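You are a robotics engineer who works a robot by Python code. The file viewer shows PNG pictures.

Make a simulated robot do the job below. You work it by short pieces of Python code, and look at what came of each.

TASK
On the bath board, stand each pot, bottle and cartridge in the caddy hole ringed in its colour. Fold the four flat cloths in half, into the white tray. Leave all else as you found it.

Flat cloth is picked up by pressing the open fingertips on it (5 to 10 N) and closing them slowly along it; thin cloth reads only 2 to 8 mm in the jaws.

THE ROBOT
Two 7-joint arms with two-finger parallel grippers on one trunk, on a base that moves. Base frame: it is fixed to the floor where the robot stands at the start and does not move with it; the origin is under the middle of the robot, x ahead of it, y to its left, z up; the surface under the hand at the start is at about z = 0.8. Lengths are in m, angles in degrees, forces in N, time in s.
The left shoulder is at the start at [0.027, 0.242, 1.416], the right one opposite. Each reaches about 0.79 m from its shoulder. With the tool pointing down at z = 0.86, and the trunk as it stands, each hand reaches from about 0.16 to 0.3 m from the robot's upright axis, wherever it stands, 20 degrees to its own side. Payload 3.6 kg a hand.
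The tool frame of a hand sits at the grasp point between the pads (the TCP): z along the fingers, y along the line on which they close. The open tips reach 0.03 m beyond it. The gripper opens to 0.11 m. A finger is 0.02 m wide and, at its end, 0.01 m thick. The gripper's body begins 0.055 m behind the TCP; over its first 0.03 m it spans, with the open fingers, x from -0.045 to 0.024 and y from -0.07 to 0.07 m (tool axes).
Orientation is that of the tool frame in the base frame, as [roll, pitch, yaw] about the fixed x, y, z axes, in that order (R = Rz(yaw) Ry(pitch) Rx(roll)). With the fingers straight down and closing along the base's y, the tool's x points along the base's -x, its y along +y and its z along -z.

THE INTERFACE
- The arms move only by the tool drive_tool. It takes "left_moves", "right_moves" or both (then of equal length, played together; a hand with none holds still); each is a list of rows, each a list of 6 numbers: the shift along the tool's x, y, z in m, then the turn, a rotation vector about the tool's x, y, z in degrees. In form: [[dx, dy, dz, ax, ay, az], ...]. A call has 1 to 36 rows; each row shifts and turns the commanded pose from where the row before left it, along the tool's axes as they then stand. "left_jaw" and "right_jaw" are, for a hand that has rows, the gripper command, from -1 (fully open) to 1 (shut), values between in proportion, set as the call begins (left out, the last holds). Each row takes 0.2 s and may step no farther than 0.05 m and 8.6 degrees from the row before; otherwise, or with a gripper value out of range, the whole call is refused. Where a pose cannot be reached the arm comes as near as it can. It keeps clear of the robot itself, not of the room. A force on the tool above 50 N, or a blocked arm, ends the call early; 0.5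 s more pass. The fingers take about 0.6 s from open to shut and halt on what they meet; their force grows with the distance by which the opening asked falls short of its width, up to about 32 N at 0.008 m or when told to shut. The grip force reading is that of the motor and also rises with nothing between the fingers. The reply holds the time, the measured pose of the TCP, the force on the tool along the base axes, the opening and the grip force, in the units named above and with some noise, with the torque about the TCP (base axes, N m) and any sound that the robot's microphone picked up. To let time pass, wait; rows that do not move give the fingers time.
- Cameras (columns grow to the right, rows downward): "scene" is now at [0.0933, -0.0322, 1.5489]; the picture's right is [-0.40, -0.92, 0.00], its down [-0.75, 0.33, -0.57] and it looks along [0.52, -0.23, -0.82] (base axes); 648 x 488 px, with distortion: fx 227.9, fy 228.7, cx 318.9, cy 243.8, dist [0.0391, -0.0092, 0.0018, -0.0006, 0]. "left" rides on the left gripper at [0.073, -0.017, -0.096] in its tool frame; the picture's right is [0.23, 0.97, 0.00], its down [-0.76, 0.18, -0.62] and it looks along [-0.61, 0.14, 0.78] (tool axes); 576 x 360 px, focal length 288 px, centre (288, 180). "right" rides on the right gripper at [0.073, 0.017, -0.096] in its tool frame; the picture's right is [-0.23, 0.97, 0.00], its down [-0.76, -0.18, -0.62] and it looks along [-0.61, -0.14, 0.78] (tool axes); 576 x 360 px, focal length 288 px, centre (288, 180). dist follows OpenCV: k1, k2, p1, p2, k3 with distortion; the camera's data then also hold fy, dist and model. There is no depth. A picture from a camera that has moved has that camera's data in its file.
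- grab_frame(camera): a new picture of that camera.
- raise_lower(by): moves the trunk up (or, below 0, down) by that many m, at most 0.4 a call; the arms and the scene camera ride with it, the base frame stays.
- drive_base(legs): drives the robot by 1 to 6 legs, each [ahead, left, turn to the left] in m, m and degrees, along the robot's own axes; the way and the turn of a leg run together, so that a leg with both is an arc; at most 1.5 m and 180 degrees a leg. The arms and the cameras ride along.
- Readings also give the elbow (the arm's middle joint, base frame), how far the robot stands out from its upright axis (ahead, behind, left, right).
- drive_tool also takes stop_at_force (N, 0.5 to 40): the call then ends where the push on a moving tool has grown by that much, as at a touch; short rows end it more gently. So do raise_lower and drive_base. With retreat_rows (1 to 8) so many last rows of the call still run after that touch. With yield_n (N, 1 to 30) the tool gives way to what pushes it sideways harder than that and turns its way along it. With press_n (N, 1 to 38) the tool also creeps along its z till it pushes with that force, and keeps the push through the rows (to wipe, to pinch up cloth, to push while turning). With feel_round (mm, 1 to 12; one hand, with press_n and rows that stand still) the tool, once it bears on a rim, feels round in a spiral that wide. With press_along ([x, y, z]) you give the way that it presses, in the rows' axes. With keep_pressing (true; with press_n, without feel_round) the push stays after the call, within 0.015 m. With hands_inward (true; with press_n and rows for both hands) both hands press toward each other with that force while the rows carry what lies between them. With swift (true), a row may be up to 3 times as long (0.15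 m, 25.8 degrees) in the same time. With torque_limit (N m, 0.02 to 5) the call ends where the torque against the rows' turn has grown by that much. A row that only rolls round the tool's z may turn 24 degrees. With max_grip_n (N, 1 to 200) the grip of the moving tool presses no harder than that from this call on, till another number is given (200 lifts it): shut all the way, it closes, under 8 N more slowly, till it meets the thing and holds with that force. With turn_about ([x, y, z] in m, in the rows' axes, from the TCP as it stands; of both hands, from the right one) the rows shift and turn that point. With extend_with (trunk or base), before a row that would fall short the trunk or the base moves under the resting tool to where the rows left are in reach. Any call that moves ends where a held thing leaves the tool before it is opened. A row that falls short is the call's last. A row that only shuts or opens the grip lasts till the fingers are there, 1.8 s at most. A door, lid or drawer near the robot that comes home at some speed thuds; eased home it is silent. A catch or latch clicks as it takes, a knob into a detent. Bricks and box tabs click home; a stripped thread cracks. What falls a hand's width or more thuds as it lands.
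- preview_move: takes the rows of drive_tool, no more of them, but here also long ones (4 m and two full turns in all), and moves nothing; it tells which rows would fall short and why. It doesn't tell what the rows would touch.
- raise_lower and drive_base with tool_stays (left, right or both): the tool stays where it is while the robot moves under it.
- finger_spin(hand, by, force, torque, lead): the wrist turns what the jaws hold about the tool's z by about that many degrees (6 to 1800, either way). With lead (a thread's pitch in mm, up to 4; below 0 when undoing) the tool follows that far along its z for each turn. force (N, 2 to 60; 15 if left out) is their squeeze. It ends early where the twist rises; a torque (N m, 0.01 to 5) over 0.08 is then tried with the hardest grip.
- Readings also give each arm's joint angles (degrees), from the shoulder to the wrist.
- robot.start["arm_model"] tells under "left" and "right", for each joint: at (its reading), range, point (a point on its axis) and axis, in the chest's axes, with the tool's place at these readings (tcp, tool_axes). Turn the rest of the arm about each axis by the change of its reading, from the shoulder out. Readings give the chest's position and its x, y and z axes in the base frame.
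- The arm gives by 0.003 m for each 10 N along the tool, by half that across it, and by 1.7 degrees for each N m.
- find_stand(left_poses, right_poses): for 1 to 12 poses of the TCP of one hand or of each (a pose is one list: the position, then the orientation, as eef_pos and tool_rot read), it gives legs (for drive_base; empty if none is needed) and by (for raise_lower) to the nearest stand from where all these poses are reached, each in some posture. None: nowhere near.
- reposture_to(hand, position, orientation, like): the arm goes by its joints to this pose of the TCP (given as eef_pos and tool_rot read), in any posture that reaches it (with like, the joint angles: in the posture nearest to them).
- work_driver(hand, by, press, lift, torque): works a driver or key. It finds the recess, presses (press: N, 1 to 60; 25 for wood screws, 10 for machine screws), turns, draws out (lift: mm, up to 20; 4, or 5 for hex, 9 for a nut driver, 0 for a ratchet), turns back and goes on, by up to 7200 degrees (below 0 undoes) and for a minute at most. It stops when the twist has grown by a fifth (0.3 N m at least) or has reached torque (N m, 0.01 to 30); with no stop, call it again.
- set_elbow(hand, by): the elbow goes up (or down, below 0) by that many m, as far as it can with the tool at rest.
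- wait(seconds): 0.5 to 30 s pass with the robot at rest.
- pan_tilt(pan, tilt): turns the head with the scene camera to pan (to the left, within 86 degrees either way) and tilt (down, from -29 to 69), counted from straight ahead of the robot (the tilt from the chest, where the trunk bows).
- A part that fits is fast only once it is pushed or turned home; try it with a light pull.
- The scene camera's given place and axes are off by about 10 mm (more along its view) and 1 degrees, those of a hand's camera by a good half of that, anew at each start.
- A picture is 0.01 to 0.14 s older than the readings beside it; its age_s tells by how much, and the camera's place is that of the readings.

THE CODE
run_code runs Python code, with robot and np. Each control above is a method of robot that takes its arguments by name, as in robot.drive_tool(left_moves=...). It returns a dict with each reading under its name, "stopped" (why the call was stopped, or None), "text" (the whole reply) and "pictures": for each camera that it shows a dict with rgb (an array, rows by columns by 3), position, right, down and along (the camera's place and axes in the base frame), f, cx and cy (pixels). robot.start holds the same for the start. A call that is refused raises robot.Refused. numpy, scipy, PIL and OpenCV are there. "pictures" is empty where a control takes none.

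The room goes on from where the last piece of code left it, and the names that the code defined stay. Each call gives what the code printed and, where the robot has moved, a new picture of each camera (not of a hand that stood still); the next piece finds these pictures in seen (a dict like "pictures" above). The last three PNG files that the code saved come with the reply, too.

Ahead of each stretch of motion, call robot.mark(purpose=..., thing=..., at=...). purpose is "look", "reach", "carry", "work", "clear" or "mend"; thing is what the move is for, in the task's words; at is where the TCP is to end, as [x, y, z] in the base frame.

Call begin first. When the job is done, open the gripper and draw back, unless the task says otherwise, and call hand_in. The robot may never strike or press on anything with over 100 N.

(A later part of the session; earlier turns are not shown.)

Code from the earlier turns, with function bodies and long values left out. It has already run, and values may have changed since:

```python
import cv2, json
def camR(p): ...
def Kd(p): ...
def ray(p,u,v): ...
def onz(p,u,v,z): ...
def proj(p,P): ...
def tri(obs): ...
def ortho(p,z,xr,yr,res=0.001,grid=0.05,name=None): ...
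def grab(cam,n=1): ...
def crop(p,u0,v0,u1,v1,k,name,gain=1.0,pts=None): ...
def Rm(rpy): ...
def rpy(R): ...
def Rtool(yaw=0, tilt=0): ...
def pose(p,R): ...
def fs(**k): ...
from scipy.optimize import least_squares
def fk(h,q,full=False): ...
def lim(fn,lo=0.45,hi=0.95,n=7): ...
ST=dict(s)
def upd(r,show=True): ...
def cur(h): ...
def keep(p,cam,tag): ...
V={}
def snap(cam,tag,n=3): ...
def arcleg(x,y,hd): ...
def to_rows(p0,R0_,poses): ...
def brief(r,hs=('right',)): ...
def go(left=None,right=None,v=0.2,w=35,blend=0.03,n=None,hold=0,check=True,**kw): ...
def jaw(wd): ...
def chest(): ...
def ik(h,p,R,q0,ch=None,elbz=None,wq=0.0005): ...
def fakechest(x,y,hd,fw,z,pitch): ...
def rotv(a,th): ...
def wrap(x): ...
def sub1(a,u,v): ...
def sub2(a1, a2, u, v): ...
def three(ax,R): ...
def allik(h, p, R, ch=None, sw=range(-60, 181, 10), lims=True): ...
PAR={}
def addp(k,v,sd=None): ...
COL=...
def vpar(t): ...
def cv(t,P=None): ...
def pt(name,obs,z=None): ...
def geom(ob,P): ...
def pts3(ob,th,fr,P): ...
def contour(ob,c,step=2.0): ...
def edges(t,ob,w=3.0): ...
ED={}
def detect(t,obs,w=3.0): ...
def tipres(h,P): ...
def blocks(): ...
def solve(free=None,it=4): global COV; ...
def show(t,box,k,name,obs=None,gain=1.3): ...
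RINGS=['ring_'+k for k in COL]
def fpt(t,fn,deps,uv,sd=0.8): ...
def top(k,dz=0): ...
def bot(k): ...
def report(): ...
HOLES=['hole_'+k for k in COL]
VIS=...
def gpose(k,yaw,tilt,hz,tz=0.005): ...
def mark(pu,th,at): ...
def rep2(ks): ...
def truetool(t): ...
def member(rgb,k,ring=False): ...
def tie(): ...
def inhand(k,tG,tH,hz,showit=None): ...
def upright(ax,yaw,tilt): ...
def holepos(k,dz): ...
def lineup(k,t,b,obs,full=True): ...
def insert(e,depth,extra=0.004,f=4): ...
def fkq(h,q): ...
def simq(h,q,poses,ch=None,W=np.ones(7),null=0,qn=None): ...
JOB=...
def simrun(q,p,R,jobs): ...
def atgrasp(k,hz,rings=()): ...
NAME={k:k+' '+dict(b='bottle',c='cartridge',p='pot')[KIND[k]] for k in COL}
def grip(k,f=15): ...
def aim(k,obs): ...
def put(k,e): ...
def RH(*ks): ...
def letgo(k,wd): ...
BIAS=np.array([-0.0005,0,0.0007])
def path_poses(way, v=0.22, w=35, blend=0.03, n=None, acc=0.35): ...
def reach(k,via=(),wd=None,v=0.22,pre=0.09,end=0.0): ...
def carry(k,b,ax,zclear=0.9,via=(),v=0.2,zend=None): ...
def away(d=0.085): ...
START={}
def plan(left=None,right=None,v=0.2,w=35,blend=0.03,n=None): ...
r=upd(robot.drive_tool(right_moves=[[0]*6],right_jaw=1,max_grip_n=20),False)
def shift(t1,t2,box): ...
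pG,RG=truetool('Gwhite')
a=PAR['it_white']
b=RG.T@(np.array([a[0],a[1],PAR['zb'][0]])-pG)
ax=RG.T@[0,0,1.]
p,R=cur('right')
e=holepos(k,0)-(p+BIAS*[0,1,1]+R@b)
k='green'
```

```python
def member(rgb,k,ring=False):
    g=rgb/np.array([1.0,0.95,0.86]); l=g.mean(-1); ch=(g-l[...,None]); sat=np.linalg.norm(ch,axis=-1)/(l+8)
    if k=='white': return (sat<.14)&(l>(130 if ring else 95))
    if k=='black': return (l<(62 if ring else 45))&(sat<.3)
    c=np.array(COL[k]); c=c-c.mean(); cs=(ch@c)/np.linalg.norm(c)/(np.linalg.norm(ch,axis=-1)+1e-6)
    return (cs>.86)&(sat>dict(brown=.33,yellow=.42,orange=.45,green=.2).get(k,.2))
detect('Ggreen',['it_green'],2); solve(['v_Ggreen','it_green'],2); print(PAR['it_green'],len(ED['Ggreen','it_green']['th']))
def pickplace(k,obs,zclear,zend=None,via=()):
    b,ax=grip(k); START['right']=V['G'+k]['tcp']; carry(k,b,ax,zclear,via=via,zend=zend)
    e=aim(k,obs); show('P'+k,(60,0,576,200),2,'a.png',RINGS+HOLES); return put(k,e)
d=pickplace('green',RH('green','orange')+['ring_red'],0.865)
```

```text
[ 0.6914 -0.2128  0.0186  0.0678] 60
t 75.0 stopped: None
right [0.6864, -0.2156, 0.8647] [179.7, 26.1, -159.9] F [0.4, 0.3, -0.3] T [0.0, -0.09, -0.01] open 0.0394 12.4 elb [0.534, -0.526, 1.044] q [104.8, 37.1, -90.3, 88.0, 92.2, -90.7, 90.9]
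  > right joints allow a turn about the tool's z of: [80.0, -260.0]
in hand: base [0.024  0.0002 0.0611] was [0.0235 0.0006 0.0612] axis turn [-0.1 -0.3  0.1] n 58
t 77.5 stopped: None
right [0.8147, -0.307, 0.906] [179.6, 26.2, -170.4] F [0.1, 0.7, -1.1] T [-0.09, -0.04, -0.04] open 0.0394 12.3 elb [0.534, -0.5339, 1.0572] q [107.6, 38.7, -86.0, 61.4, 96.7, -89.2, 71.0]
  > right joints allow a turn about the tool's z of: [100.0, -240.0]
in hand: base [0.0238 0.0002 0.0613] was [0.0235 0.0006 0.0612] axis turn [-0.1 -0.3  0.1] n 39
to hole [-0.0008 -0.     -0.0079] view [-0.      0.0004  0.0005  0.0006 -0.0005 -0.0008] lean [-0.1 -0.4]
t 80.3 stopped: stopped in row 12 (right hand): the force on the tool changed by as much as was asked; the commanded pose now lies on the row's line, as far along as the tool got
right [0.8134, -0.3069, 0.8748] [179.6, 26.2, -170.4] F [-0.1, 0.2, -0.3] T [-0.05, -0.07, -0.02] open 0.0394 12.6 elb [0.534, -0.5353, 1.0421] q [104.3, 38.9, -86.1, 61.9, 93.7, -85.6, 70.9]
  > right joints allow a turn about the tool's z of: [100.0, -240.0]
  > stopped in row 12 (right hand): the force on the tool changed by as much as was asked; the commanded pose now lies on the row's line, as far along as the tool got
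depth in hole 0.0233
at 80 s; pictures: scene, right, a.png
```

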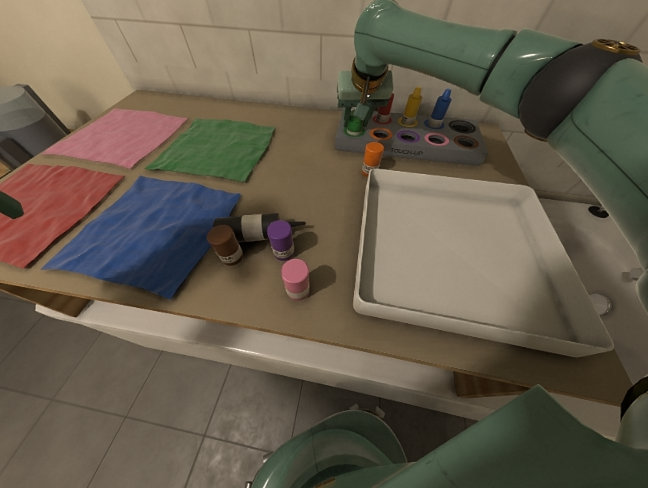

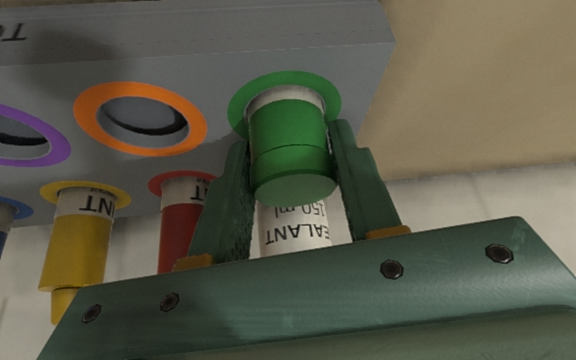

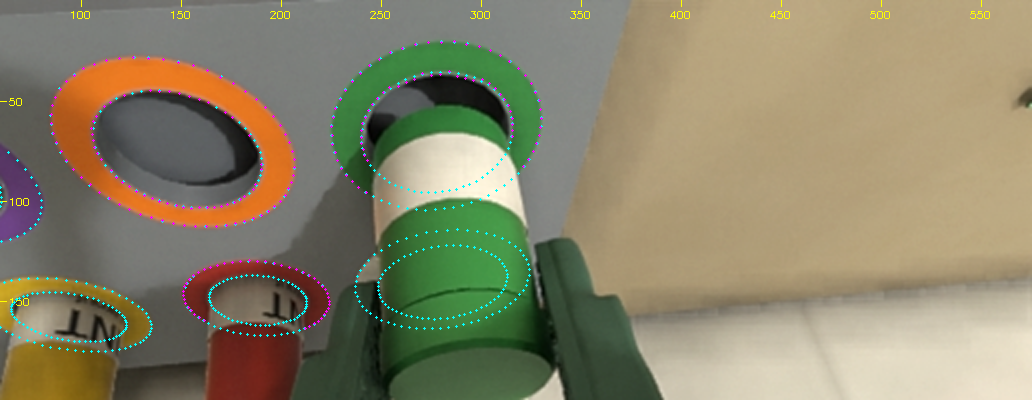

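```python
letgo('green',0.058)
k='orange'
reach(k,via=[away(0.065)],pre=0.07)
o=atgrasp(k,JOB[k][3],[]); show('G'+k,(0,0,576,280),2,'b.png',VIS['G'+k])
assert abs(o[0])<0.004 and abs(o[1])<0.004 and len(ED['G'+k,'it_'+k]['th'])>25
d=pickplace(k,RH('green','orange','purple'),0.865)
```

```text
t 80.9 stopped: None
right [0.8142, -0.3065, 0.875] [179.6, 26.2, -170.4] F [-0.1, 0.0, 0.1] T [-0.02, -0.05, -0.01] open 0.0584 0.1 elb [0.534, -0.5339, 1.042] q [104.3, 38.7, -86.1, 61.5, 93.8, -85.6, 70.7]
  > right joints allow a turn about the tool's z of: [100.0, -240.0]
t 83.7 stopped: None
right [0.691, -0.3523, 0.8642] [-179.7, 21.8, -170.0] F [0.1, 0.2, -0.2] T [-0.03, -0.03, -0.01] open 0.0584 0.1 elb [0.5119, -0.632, 1.0481] q [105.8, 57.2, -90.6, 100.9, 98.1, -95.4, 94.7]
  > right joints allow a turn about the tool's z of: [70.0, -260.0]
axis in tool [0.0004 0.0004 0.0123] view [-0.0003  0.0002  0.0008 -0.0003 -0.0001  0.    ] [ 0.6948 -0.3512  0.0187  0.068 ]
t 85.2 stopped: None
right [0.69, -0.3522, 0.8644] [-179.6, 22.0, -169.9] F [0.3, 0.3, -0.2] T [-0.06, -0.04, -0.02] open 0.0396 12.8 elb [0.5119, -0.6329, 1.0478] q [105.8, 57.2, -90.6, 101.2, 97.9, -95.5, 95.0]
  > right joints allow a turn about the tool's z of: [70.0, -260.0]
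in hand: base [0.0196 0.0008 0.0628] was [0.0205 0.0006 0.0624] axis turn [0.2 0.3 0. ] n 38
t 87.6 stopped: None
right [0.8099, -0.3759, 0.9064] [-179.8, 21.3, -174.7] F [0.2, 0.2, -1.3] T [-0.03, -0.02, 0.0] open 0.0396 12.6 elb [0.528, -0.5781, 1.057] q [107.3, 46.7, -84.4, 65.2, 102.1, -96.1, 73.0]
  > right joints allow a turn about the tool's z of: [100.0, -240.0]
in hand: base [0.0199 0.0005 0.0627] was [0.0205 0.0006 0.0624] axis turn [-0.   0.2  0.1] n 42
to hole [-0.0002  0.0003 -0.0081] view [ 0.0002 -0.0001  0.0004  0.0002 -0.0001 -0.0003] lean [ 0.3 -0. ]
t 90.6 stopped: stopped in row 13 (right hand): the force on the tool changed by as much as was asked; the commanded pose now lies on the row's line, as far along as the tool got
right [0.8098, -0.3753, 0.8745] [-179.7, 21.6, -174.7] F [0.0, 0.2, -0.3] T [-0.04, -0.05, -0.01] open 0.0396 12.3 elb [0.5281, -0.579, 1.0421] q [103.8, 46.9, -84.5, 65.8, 98.8, -91.8, 72.3]
  > right joints allow a turn about the tool's z of: [100.0, -240.0]
  > stopped in row 13 (right hand): the force on the tool changed by as much as was asked; the commanded pose now lies on the row's line, as far along as the tool got
depth in hole 0.0238
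at 91 s; pictures: scene, right, b.png, a.png
```

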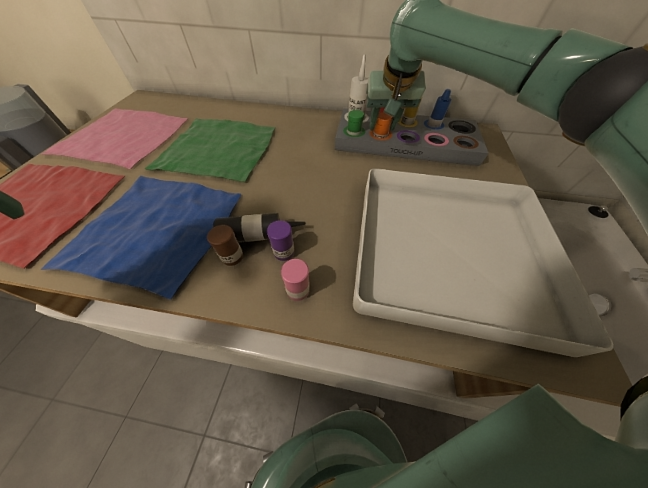

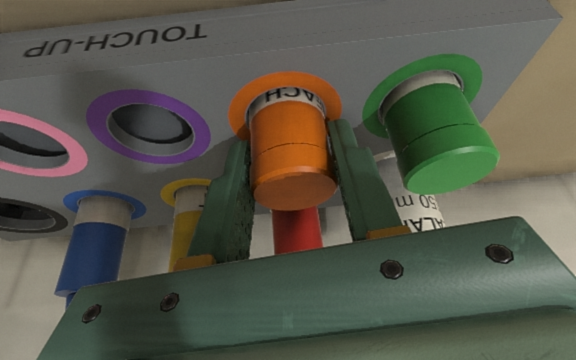

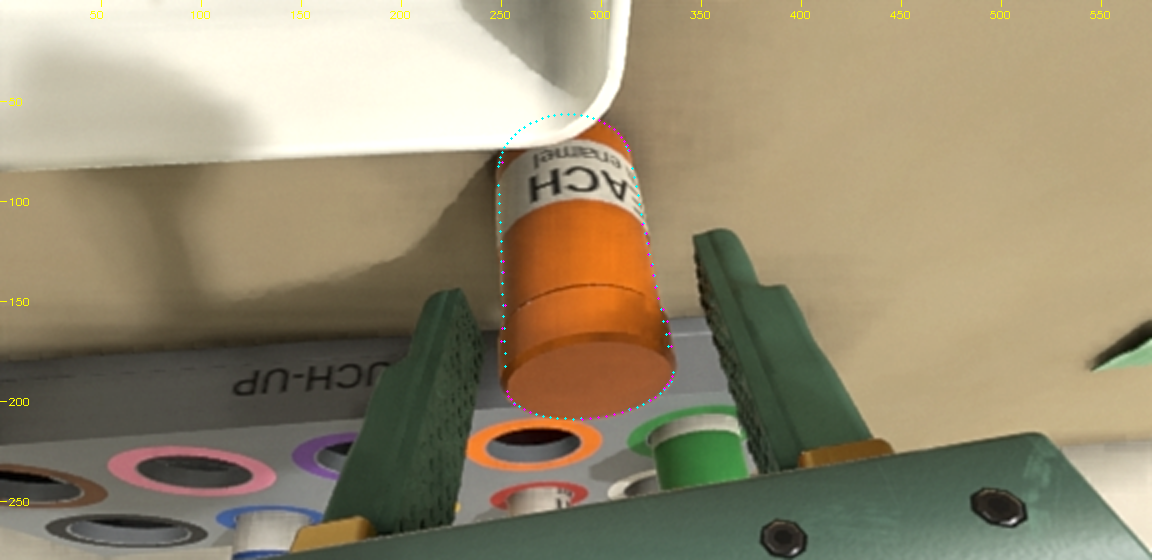

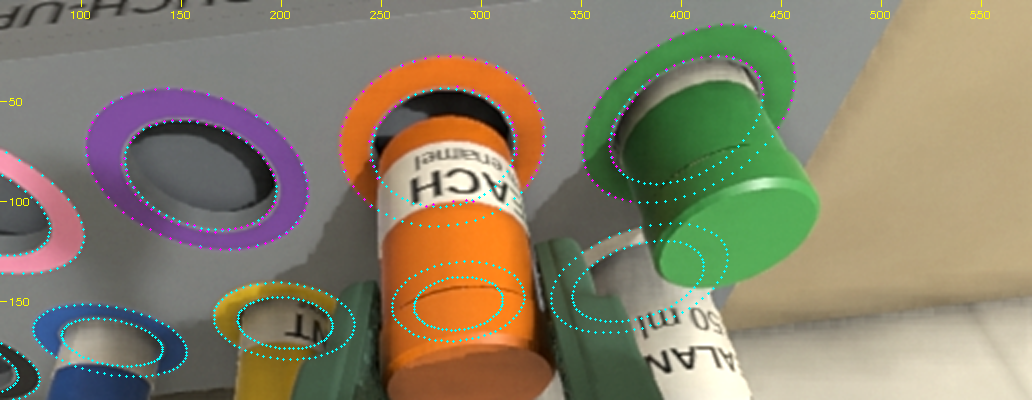

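```python
letgo('orange',0.057)
k='purple'; JOB[k]=(25,0,16,.054,.013)
reach(k,via=[away(0.08)],pre=0.075)
o=atgrasp(k,JOB[k][3],[]); show('G'+k,(0,0,576,280),2,'b.png',VIS['G'+k])
```

```text
t 91.2 stopped: None
right [0.8094, -0.3751, 0.8747] [-179.7, 21.5, -174.7] F [-0.1, 0.2, -0.2] T [-0.03, -0.05, -0.01] open 0.0566 0.2 elb [0.5281, -0.579, 1.0421] q [103.8, 46.9, -84.5, 65.9, 98.8, -91.9, 72.5]
  > right joints allow a turn about the tool's z of: [100.0, -240.0]
t 95.5 stopped: None
right [0.4344, -0.193, 0.8643] [179.9, 16.0, -155.1] F [-0.2, 0.1, -0.3] T [-0.02, -0.06, -0.01] open 0.0566 0.1 elb [0.5291, -0.4662, 1.0771] q [112.5, 26.0, -96.6, 121.9, 109.7, -105.2, 135.1]
  > right joints allow a turn about the tool's z of: [40.0, -330.0]
axis in tool [0.0004 0.0001 0.0113] view [-0.0004  0.0002  0.0001 -0.0001 -0.0002  0.0001] [ 0.4365 -0.1915  0.0189  0.0681]
at 95 s; pictures: scene, right, b.png
```

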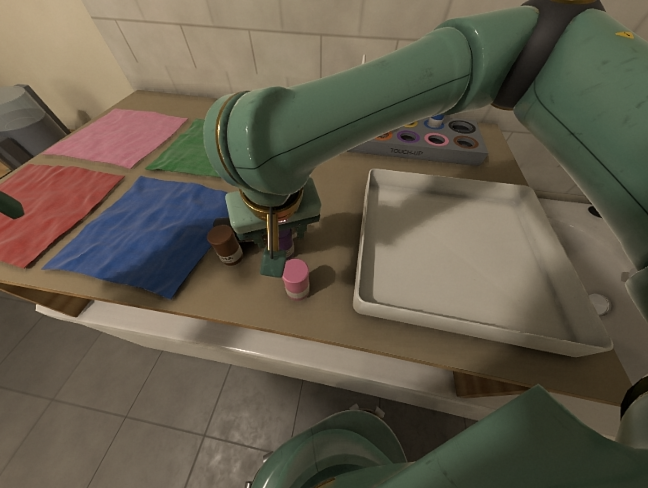

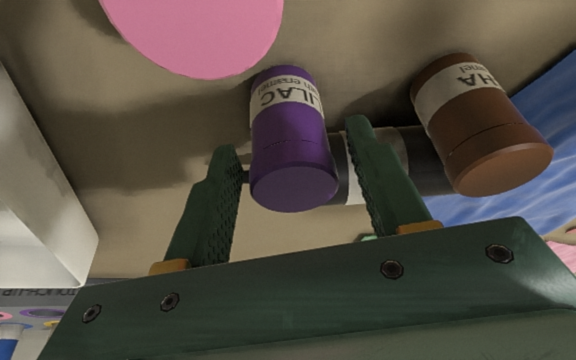

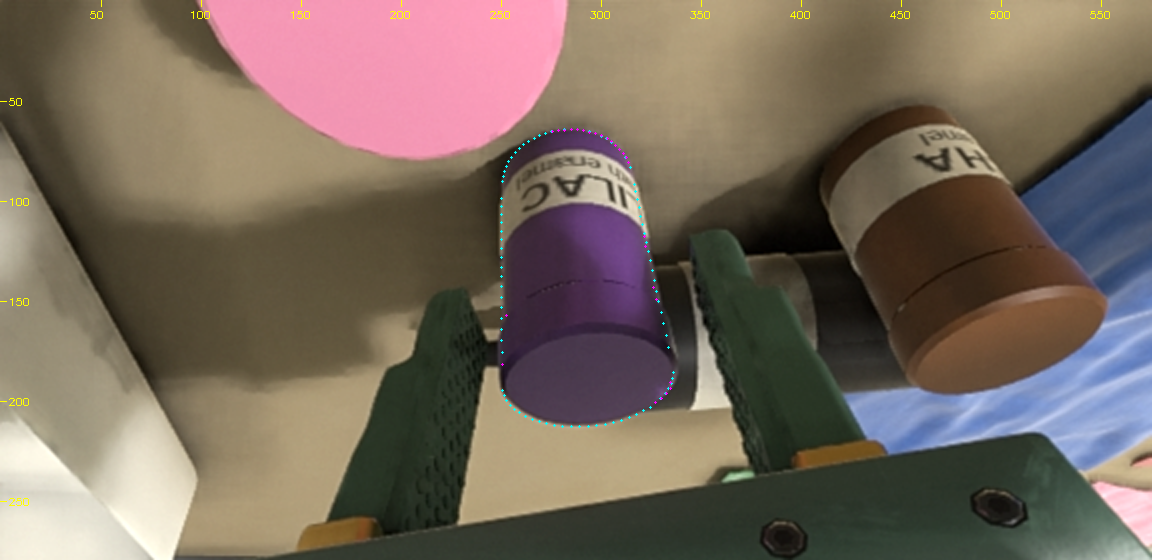

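```python
detect('Gpurple',['it_purple','it_brown'],3); solve(it=2); rep2(['it_brown','it_pink'])
d=pickplace(k,RH('pink','orange','purple'),0.895,zend=0.88)
```

```text
it_brown [ 0.4168 -0.0999  0.0188  0.0679] +- [0.0011 0.001  0.0002 0.0006]
it_pink [ 0.3645 -0.2312  0.0191  0.0682] +- [0.0011 0.0009 0.0001 0.0006]
t 96.7 stopped: None
right [0.4341, -0.193, 0.8648] [179.9, 16.0, -155.1] F [1.5, -0.7, 1.5] T [-0.07, -0.05, 0.0] open 0.0396 13.2 elb [0.5291, -0.466, 1.0778] q [112.6, 26.0, -96.6, 121.9, 109.8, -105.1, 135.1]
  > right joints allow a turn about the tool's z of: [40.0, -330.0]
in hand: base [ 0.0149 -0.0001  0.0642] was [ 0.0153 -0.0001  0.0635] axis turn [ 0.1  0.3 -0. ] n 30
t 101.2 stopped: None
right [0.8058, -0.4456, 0.9081] [-179.7, 15.9, 179.8] F [-0.1, 0.0, -0.9] T [0.01, -0.02, 0.01] open 0.0396 12.9 elb [0.5191, -0.6119, 1.058] q [107.2, 53.2, -82.9, 64.7, 108.4, -102.8, 73.5]
  > right joints allow a turn about the tool's z of: [100.0, -240.0]
in hand: base [ 0.0152 -0.      0.0643] was [ 0.0154 -0.0002  0.0636] axis turn [ 0.2  0.4 -0. ] n 46
to hole [ 0.0001  0.0011 -0.0092] view [ 0.0001 -0.0003  0.0002 -0.0005 -0.      0.0004] lean [-0.2  0.3]
t 104.1 stopped: stopped in row 12 (right hand): the force on the tool changed by as much as was asked; the commanded pose now lies on the row's line, as far along as the tool got
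right [0.8054, -0.4434, 0.8746] [-179.7, 15.9, 179.8] F [-0.1, -0.1, -0.6] T [-0.01, -0.04, 0.0] open 0.0396 12.6 elb [0.5189, -0.613, 1.0439] q [103.3, 53.3, -82.8, 65.2, 105.3, -98.0, 72.4]
  > right joints allow a turn about the tool's z of: [100.0, -240.0]
  > stopped in row 12 (right hand): the force on the tool changed by as much as was asked; the commanded pose now lies on the row's line, as far along as the tool got
depth in hole 0.0243
at 104 s; pictures: scene, right, a.png
```

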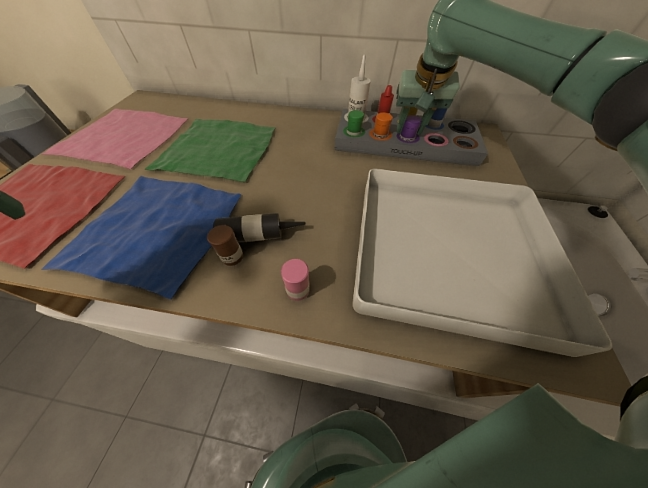

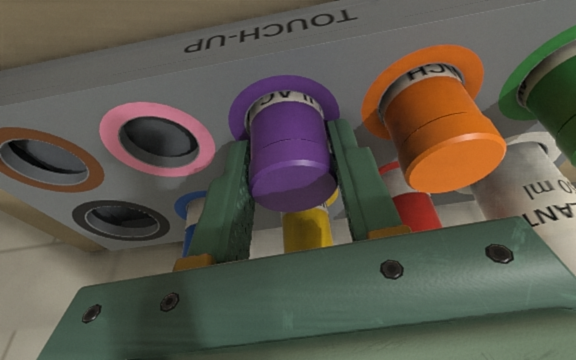

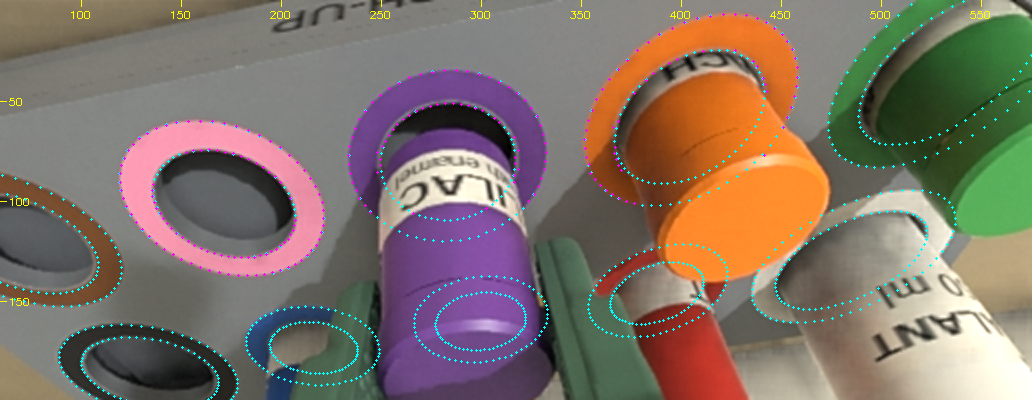

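```python
letgo('purple',0.057)
snap('scene','S8',5)
k='pink'; JOB[k]=(25,-3,12,.054,.013)
reach(k,via=[away(0.08)],pre=0.075)
o=atgrasp(k,JOB[k][3],[]); show('G'+k,(0,0,576,280),2,'b.png',VIS['G'+k])
assert abs(o[0])<0.004 and abs(o[1])<0.004 and len(ED['G'+k,'it_'+k]['th'])>25
d=pickplace(k,RH('pink','brown','purple'),0.895,zend=0.88)
```

```text
t 104.5 stopped: None
right [0.8062, -0.4442, 0.8746] [-179.7, 15.8, 179.8] F [-0.2, 0.1, -0.2] T [-0.02, -0.04, 0.0] open 0.0566 0.2 elb [0.5189, -0.613, 1.0439] q [103.3, 53.2, -82.8, 64.9, 105.4, -98.0, 72.2]
  > right joints allow a turn about the tool's z of: [100.0, -240.0]
t 109.0 stopped: None
right [0.3613, -0.2341, 0.8649] [179.9, 12.0, -154.9] F [0.0, 0.0, -0.2] T [0.0, -0.02, -0.01] open 0.0566 0.1 elb [0.5251, -0.456, 1.0919] q [114.8, 24.0, -97.8, 134.9, 114.4, -104.9, 149.2]
  > right joints allow a turn about the tool's z of: [30.0, -350.0]
axis in tool [-0.0028  0.0008  0.0129] view [-0.0011 -0.0001  0.0005  0.0002  0.0004  0.    ] [ 0.3647 -0.2312  0.0191  0.068 ]
t 110.7 stopped: None
right [0.3612, -0.2346, 0.8651] [180.0, 12.1, -154.8] F [-0.6, 0.1, 2.8] T [-0.04, 0.04, -0.01] open 0.0393 15.3 elb [0.5259, -0.4562, 1.0899] q [114.7, 24.0, -97.2, 135.1, 114.9, -105.8, 149.8]
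  > right joints allow a turn about the tool's z of: [30.0, -350.0]
in hand: base [0.0078 0.0004 0.0658] was [0.0084 0.0007 0.0657] axis turn [ 0.3  0.5 -0. ] n 57
t 115.5 stopped: None
right [0.7992, -0.5145, 0.907] [-179.7, 11.7, 177.2] F [0.0, 0.1, -1.1] T [-0.01, -0.01, 0.02] open 0.0393 16.3 elb [0.5061, -0.646, 1.0571] q [107.0, 59.8, -81.6, 63.7, 113.4, -107.5, 70.4]
  > right joints allow a turn about the tool's z of: [100.0, -240.0]
in hand: base [0.0076 0.0001 0.0662] was [0.0084 0.0007 0.0656] axis turn [ 0.4  0.4 -0.1] n 46
to hole [-0.0009  0.0001 -0.0078] view [-0.0001 -0.0001  0.0003 -0.0007 -0.0001  0.0001] lean [-0.2  0.1]
t 118.6 stopped: stopped in row 13 (right hand): the force on the tool changed by as much as was asked; the commanded pose now lies on the row's line, as far along as the tool got
right [0.7993, -0.5139, 0.8745] [-179.7, 11.7, 177.2] F [0.0, 0.0, -0.6] T [-0.03, -0.01, 0.01] open 0.0393 15.7 elb [0.5061, -0.6481, 1.044] q [102.9, 60.1, -81.4, 64.3, 110.5, -102.2, 68.6]
  > right joints allow a turn about the tool's z of: [100.0, -240.0]
  > stopped in row 13 (right hand): the force on the tool changed by as much as was asked; the commanded pose now lies on the row's line, as far along as the tool got
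depth in hole 0.0247
at 119 s; pictures: scene, right, b.png, a.png
```

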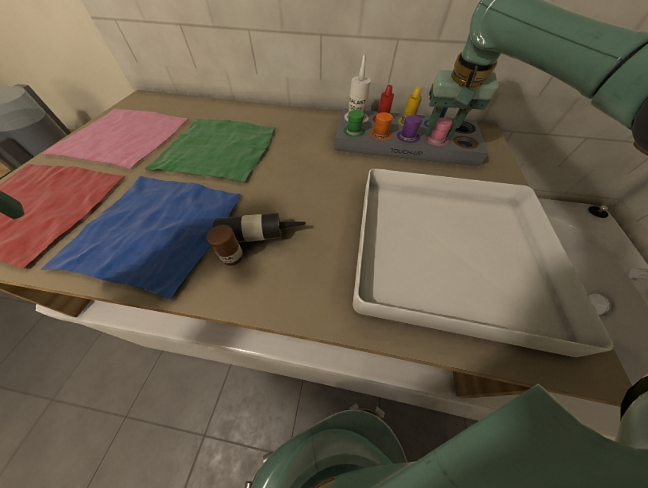

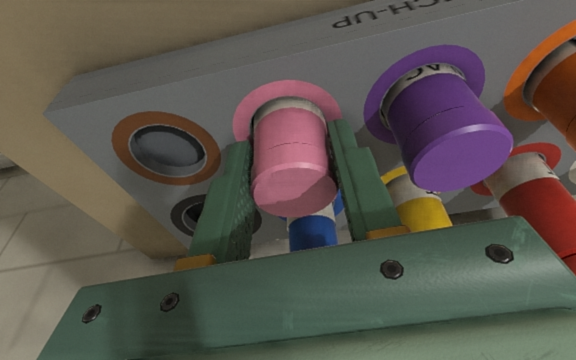

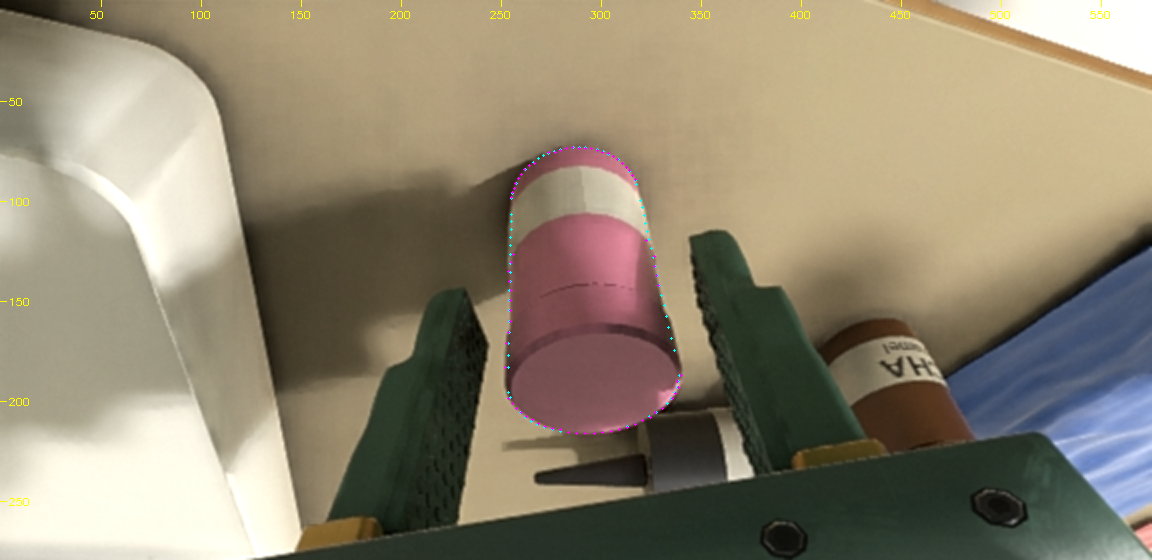

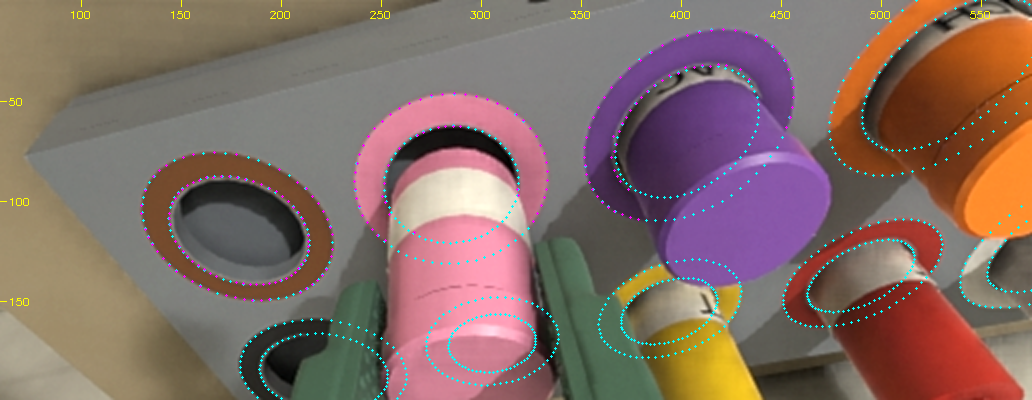

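```python
letgo('pink',0.057)
crop(V['S8'],195,200,325,260,9,'c.png',2.0)
print(tri([(cv('Gpink'),267.3,238.8),(cv('S8'),305.2,222.8),(cv('X1'),232,3)]))
k='brown'; JOB[k]=(15,-4,12,.054,.013)
reach(k,via=[away(0.08)],pre=0.075)
o=atgrasp(k,JOB[k][3],[]); show('G'+k,(0,0,576,280),2,'b.png',VIS['G'+k])
```

```text
t 119.3 stopped: None
right [0.7986, -0.5143, 0.8742] [-179.7, 11.6, 177.2] F [-0.2, -0.1, -0.3] T [0.01, -0.04, 0.02] open 0.0572 0.1 elb [0.5049, -0.6488, 1.044] q [102.8, 60.3, -81.4, 64.6, 110.6, -102.2, 68.7]
  > right joints allow a turn about the tool's z of: [100.0, -240.0]
(array([ 0.4944, -0.2244,  0.8204]), [array([-0.1, -0. ]), array([-0.3,  0.1]), array([-1. ,  0.8])])
t 124.2 stopped: None
right [0.415, -0.1011, 0.8676] [179.7, 12.1, -165.1] F [-0.3, 0.2, -0.3] T [-0.04, -0.06, -0.01] open 0.0572 0.0 elb [0.4989, -0.374, 1.077] q [111.9, 8.3, -95.0, 99.6, 116.6, -106.8, 140.7]
  > right joints allow a turn about the tool's z of: [80.0, -340.0]
axis in tool [0.0021 0.0005 0.0142] view [ 0.0008  0.0003  0.0001  0.0004 -0.0001  0.    ] [ 0.4165 -0.1     0.0189  0.0678]
at 124 s; pictures: scene, right, c.png, b.png
```

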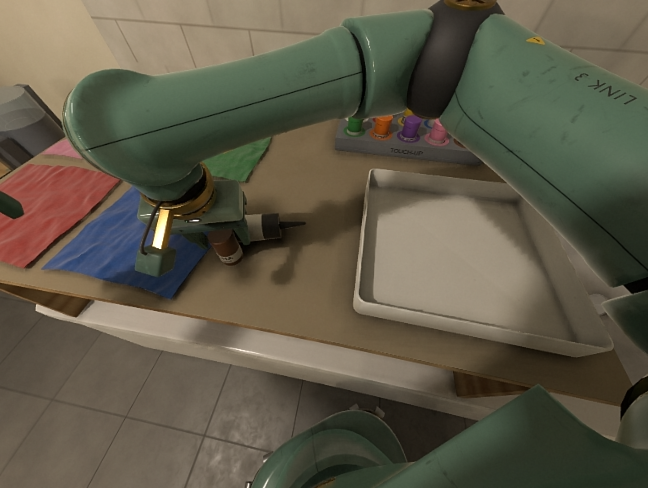

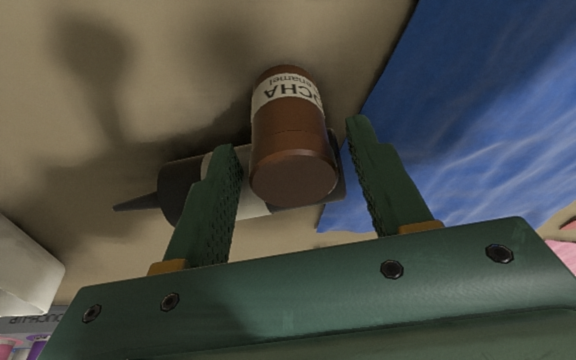

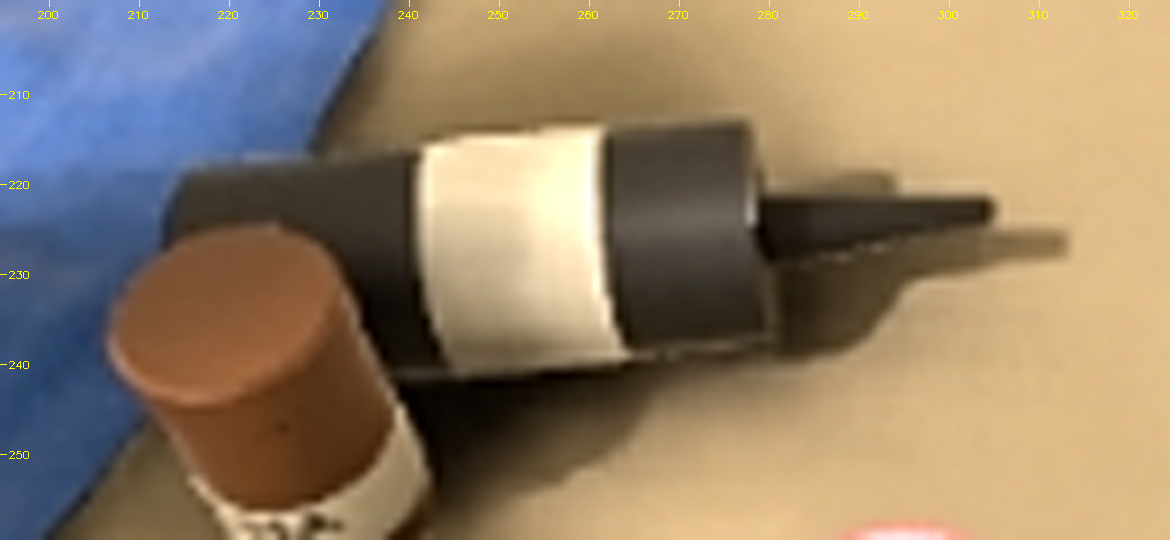

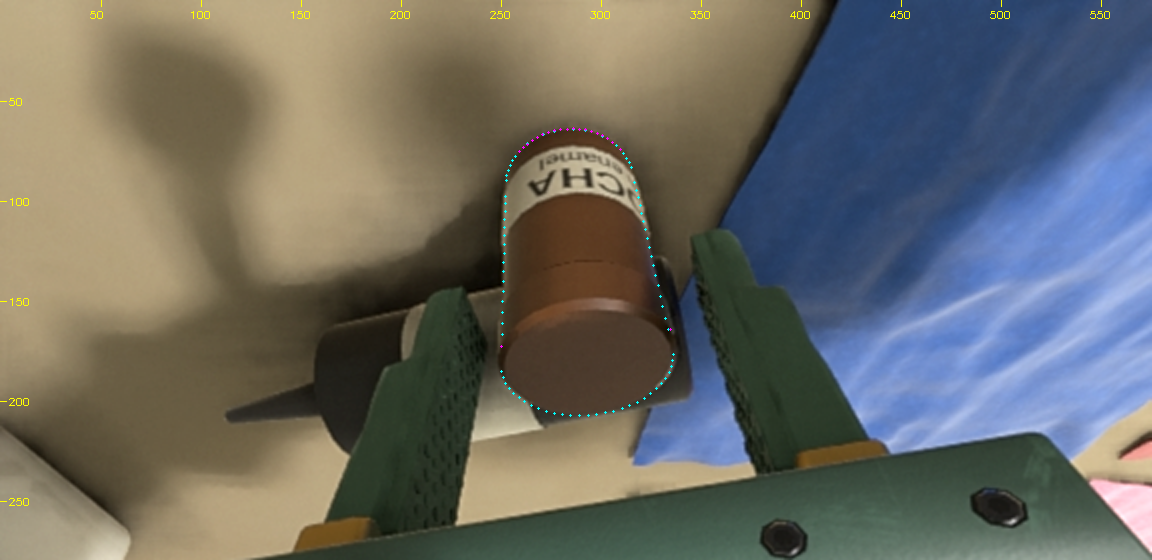

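```python
d=pickplace(k,RH('pink','brown'),0.9,zend=0.88)
```

```text
t 125.5 stopped: None
right [0.4147, -0.1009, 0.8673] [179.8, 11.9, -165.1] F [0.0, 0.0, -0.5] T [-0.01, -0.03, 0.0] open 0.0396 13.5 elb [0.4991, -0.373, 1.077] q [111.9, 8.2, -95.0, 99.5, 116.8, -106.8, 140.7]
  > right joints allow a turn about the tool's z of: [80.0, -340.0]
in hand: base [ 0.0126 -0.      0.067 ] was [0.0135 0.0002 0.067 ] axis turn [ 0.2  0.5 -0. ] n 19
t 130.8 stopped: None
right [0.7989, -0.5846, 0.9084] [-180.0, 11.6, 176.2] F [-0.1, 0.3, -1.2] T [-0.04, -0.03, 0.0] open 0.0396 13.0 elb [0.49, -0.6771, 1.0539] q [105.0, 66.2, -78.0, 61.9, 113.2, -107.7, 63.1]
  > right joints allow a turn about the tool's z of: [110.0, -240.0]
in hand: base [0.0128 0.0001 0.0671] was [0.0135 0.0002 0.067 ] axis turn [0.2 0.  0. ] n 26
to hole [-0.0009 -0.0001 -0.007 ] view [ 0.0001 -0.0003 -0.      0.0002 -0.0001 -0.0008] lean [0.5 0.1]
t 133.7 stopped: stopped in row 12 (right hand): the force on the tool changed by as much as was asked; the commanded pose now lies on the row's line, as far along as the tool got
right [0.7979, -0.5839, 0.8774] [-180.0, 11.6, 176.2] F [-0.3, 0.2, -0.7] T [-0.04, -0.04, 0.0] open 0.0396 12.6 elb [0.4881, -0.6801, 1.0431] q [100.7, 66.8, -78.0, 63.0, 110.9, -102.1, 61.4]
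  > right joints allow a turn about the tool's z of: [110.0, -230.0]
  > stopped in row 12 (right hand): the force on the tool changed by as much as was asked; the commanded pose now lies on the row's line, as far along as the tool got
depth in hole 0.024
at 134 s; pictures: scene, right, a.png
```

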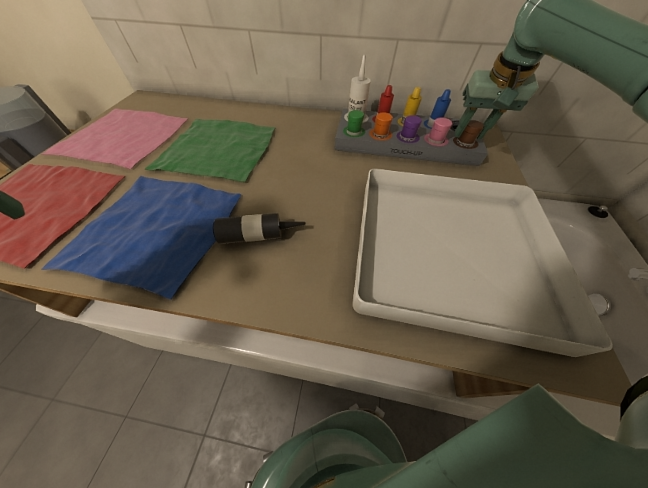

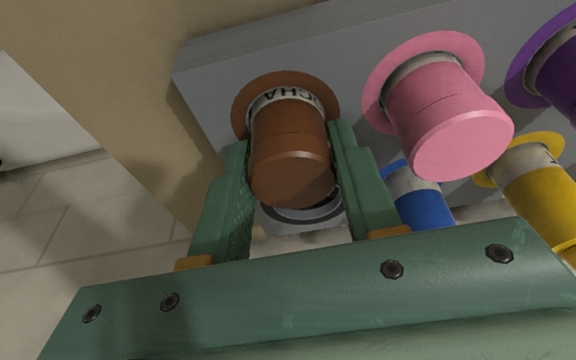

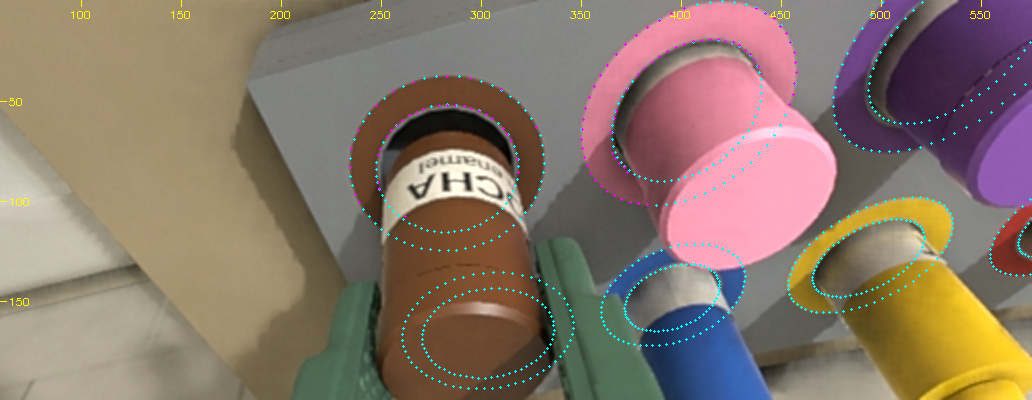

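```python
snap('scene','S9',6)
VIS['S9']=['ring_'+c for c in('green','orange','purple','pink','black')]
detect('S9',VIS['S9'],1.5); solve(['v_S9'],2); print(PAR['v_S9'])
RB,HB,NB=0.0236,0.1137,0.1637
def cylpts(base,ax,c,n=40):
    e1=np.cross(ax,[0.3,0.5,0.81]); e1/=np.linalg.norm(e1); e2=np.cross(ax,e1); th=np.linspace(0,2*np.pi,n,endpoint=False); ring=np.outer(np.cos(th),e1)+np.outer(np.sin(th),e2)
    d=c['position']-base; d=d-ax*(d@ax); L=np.linalg.norm(d); d/=L; w=np.cross(ax,d); ca=RB/L; sa=np.sqrt(1-ca*ca); f=np.linspace(0,HB,20)[:,None]
    return np.vstack([base+RB*ring,base+ax*HB+RB*ring,base+ax*f+RB*(ca*d+sa*w),base+ax*f+RB*(ca*d-sa*w),base+ax*np.linspace(HB,NB,8)[:,None]])
def cylres(base,ax,c,sides,tip=None,ends=()):
    r=[]
    for u,v in sides:
        d=ray(c,u,v); n=np.cross(d,ax); n/=np.linalg.norm(n); dist=np.linalg.norm(base+ax*0.06-c['position']); r.append((abs(n@(base-c['position']))-RB)/dist*c['f'])
    if tip is not None: r+=list(proj(c,base+ax*NB)[0]-tip)
    for (u,v),h in ends:
        e1=np.cross(ax,[0.3,0.5,0.81]); e1/=np.linalg.norm(e1); e2=np.cross(ax,e1); th=np.linspace(0,2*np.pi,1500)
        r.append(np.linalg.norm(proj(c,base+ax*h+RB*(np.outer(np.cos(th),e1)+np.outer(np.sin(th),e2)))-[u,v],axis=1).min())
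    return r
def unit(yaw,el): return np.array([np.cos(yaw)*np.cos(el),np.sin(yaw)*np.cos(el),np.sin(el)])
def f(x):
    ax=unit(x[3],x[4])
    return np.r_[cylres(x[:3],ax,cv('S8'),[(218,218.2),(240,216.2),(275,213),(242,241.2),(278,238.3)],(305.2,222.8)),
      cylres(x[:3],ax,cv('Gbrown'),[(170,160.7),(240,145.5),(245,218.8),(335,200.8)],(113,207.5)),
      cylres(x[:3],ax,cv('Gpink'),[(330,205.5),(355,203.8)],(267.3,238.8))]
o=least_squares(f,[.455,-.06,.826,np.radians(-77),-0.03]); bb=o.x[:3]; bax=unit(*o.x[3:]); print(bb,bax,np.degrees(o.x[3:]),o.fun.round(1))
crop(V['S9'],195,200,325,260,9,'a.png',2.0,proj(cv('S9'),cylpts(bb,bax,cv('S9'))))
crop(V['Gbrown'],90,100,400,260,4,'b.png',2.0,proj(cv('Gbrown'),cylpts(bb,bax,cv('Gbrown'))))
yawb=np.degrees(o.x[3])+180
Rg=Rtool(yawb,35); pg=bb+bax*0.09-Rg[:,2]*0.013-BIAS; axt=Rg.T@bax; bt=Rg.T@(bb-pg-BIAS); print(pg,yawb,axt,bt)
Rp=upright(axt,174,-55); pp=holepos('black',0.008)-Rp@bt; print(pp,rpy(Rp))
p,R=cur('right')
ways=[[(p,R),(p-R[:,2]*0.08,R),(pg-Rg[:,2]*0.09,Rg),(pg,Rg)],[(pg,Rg),(pg+[0,0,.08],Rg),(np.array([0.72,-0.52,1.0]),Rp),(pp+[0,0,0.06],Rp),(pp,Rp)]]
q=ST['right_joint angles']
for w in ways:
    ps=path_poses(w,0.2); oo=simq('right',q,ps); q=oo[-1][0]; print(len(ps))
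    for (qq,e),(pz,Rz) in list(zip(oo,ps))[::2]+[(oo[-1],ps[-1])]: print(qq.round(0),e.round(2),pz.round(3),'base',(pz+Rz@bt).round(3),'cam',(pz+Rz@[.073,.017,-.096]).round(3))
```

```text
[-0.0001  0.0003 -0.0001  0.      0.0001  0.0003]
[ 0.4515 -0.0667  0.8234] [ 0.2608 -0.9652 -0.0171] [-74.881   -0.9777] [-0.2 -0.1  0.2 -0.1  0.5 -0.2  0.1 -0.1  0.   2.2  0.1  0.  -1.   2.2  2.1 -0.4  0.1]
[ 0.4774 -0.1607  0.8318] 105.11899842838497 [ 0.8288 -0.     -0.5595] [-0.0746  0.      0.0634]
[ 0.8638 -0.5914  0.9384] [-180.      -55.9777   -6.    ]
24
[ 102.   67.  -78.   64.  112. -104.   63.] [ 0.49 -0.68  1.05] [ 0.795 -0.584  0.889] base [ 0.881 -0.589  0.842] cam [ 0.706 -0.561  0.969]
[ 109.   68.  -77.   68.  117. -115.   69.] [ 0.48 -0.69  1.06] [ 0.782 -0.58   0.945] base [ 0.868 -0.584  0.898] cam [ 0.692 -0.559  1.024]
[ 108.   73.  -76.   81.  120. -112.   67.] [ 0.47 -0.71  1.06] [ 0.749 -0.541  0.95 ] base [ 0.835 -0.526  0.906] cam [ 0.654 -0.541  1.027]
[ 105.   75.  -75.   94.  120. -106.   61.] [ 0.46 -0.72  1.06] [ 0.714 -0.495  0.944] base [ 0.796 -0.46   0.904] cam [ 0.619 -0.52   1.017]
[103.  76. -73. 103. 120. -99.  53.] [ 0.46 -0.72  1.05] [ 0.678 -0.45   0.938] base [ 0.751 -0.395  0.903] cam [ 0.589 -0.499  1.005]
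[100.  75. -72. 110. 119. -93.  46.] [ 0.46 -0.72  1.05] [ 0.643 -0.405  0.932] base [ 0.702 -0.333  0.902] cam [ 0.565 -0.476  0.994]
[ 98.  72. -72. 115. 118. -88.  38.] [ 0.47 -0.7   1.04] [ 0.607 -0.359  0.926] base [ 0.65  -0.275  0.902] cam [ 0.546 -0.449  0.981]
[ 96.  67. -71. 118. 116. -84.  31.] [ 0.49 -0.68  1.03] [ 0.572 -0.314  0.919] base [ 0.595 -0.221  0.901] cam [ 0.531 -0.417  0.969]
[ 94.  61. -71. 120. 115. -81.  23.] [ 0.5  -0.65  1.02] [ 0.536 -0.268  0.913] base [ 0.538 -0.172  0.899] cam [ 0.518 -0.381  0.957]
[ 92.  53. -70. 119. 114. -79.  15.] [ 0.52 -0.61  1.01] [ 0.501 -0.223  0.907] base [ 0.481 -0.128  0.897] cam [ 0.507 -0.339  0.945]
[ 88.  45. -73. 116. 106. -76.  13.] [ 0.52 -0.58  0.98] [ 0.484 -0.185  0.868] base [ 0.459 -0.091  0.859] cam [ 0.498 -0.3    0.904]
[ 85.  41. -74. 113. 100. -73.  13.] [ 0.52 -0.56  0.97] [ 0.478 -0.165  0.837] base [ 0.453 -0.07   0.828] cam [ 0.492 -0.28   0.874]
[ 84.  41. -74. 112.  99. -73.  12.] [ 0.52 -0.55  0.96] [ 0.477 -0.161  0.832] base [ 0.452 -0.067  0.823] cam [ 0.491 -0.276  0.869]
27
[ 86.  41. -74. 112. 101. -74.  13.] [ 0.52 -0.55  0.97] [ 0.477 -0.161  0.844] base [ 0.452 -0.067  0.835] cam [ 0.491 -0.276  0.881]
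[ 94.  41. -73. 113. 110. -80.  17.] [ 0.53 -0.55  1.  ] [ 0.479 -0.164  0.902] base [ 0.453 -0.07   0.892] cam [ 0.494 -0.279  0.94 ]
[100.  45. -74. 113. 118. -91.  12.] [ 0.53 -0.57  1.03] [ 0.506 -0.203  0.922] base [ 0.473 -0.114  0.897] cam [ 0.525 -0.31   0.975]
[ 105.   49.  -76.  113.  122. -102.    5.] [ 0.53 -0.59  1.05] [ 0.536 -0.247  0.933] base [ 0.499 -0.167  0.891] cam [ 0.557 -0.344  1.003]
[ 109.   53.  -78.  114.  124. -112.   -2.] [ 0.52 -0.61  1.07] [ 0.566 -0.292  0.944] base [ 0.528 -0.223  0.886] cam [ 0.585 -0.376  1.03 ]
[ 111.   57.  -79.  116.  122. -120.  -10.] [ 0.51 -0.63  1.07] [ 0.596 -0.337  0.955] base [ 0.561 -0.28   0.883] cam [ 0.61  -0.406  1.054]
[ 110.   62.  -78.  118.  117. -125.  -20.] [ 0.5  -0.66  1.07] [ 0.626 -0.381  0.966] base [ 0.598 -0.339  0.882] cam [ 0.631 -0.436  1.075]
[ 107.   68.  -75.  120.  106. -125.  -35.] [ 0.48 -0.69  1.06] [ 0.656 -0.426  0.977] base [ 0.638 -0.399  0.885] cam [ 0.648 -0.466  1.092]
[ 103.   76.  -72.  121.   91. -117.  -55.] [ 0.46 -0.72  1.05] [ 0.687 -0.47   0.988] base [ 0.681 -0.457  0.891] cam [ 0.664 -0.497  1.105]
[  99.   83.  -71.  121.   74. -101.  -75.] [ 0.43 -0.75  1.05] [ 0.719 -0.515  0.998] base [ 0.727 -0.514  0.901] cam [ 0.681 -0.529  1.113]
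[ 98.  82. -71. 106.  68. -86. -92.] [ 0.43 -0.75  1.05] [ 0.782 -0.551  0.999] base [ 0.793 -0.552  0.902] cam [ 0.742 -0.564  1.114]
[  99.   77.  -71.   87.   66.  -74. -108.] [ 0.46 -0.72  1.05] [ 0.849 -0.584  0.997] base [ 0.859 -0.585  0.899] cam [ 0.808 -0.597  1.111]
[  95.   76.  -72.   83.   62.  -66. -109.] [ 0.46 -0.72  1.04] [ 0.864 -0.591  0.96 ] base [ 0.874 -0.593  0.863] cam [ 0.823 -0.604  1.074]
[  93.   76.  -74.   83.   60.  -63. -107.] [ 0.46 -0.72  1.04] [ 0.864 -0.591  0.938] base [ 0.874 -0.593  0.841] cam [ 0.823 -0.604  1.053]
[  93.   76.  -74.   83.   60.  -63. -107.] [ 0.46 -0.72  1.04] [ 0.864 -0.591  0.938] base [ 0.874 -0.593  0.841] cam [ 0.823 -0.604  1.053]
at 134 s; pictures: a.png, b.png
```

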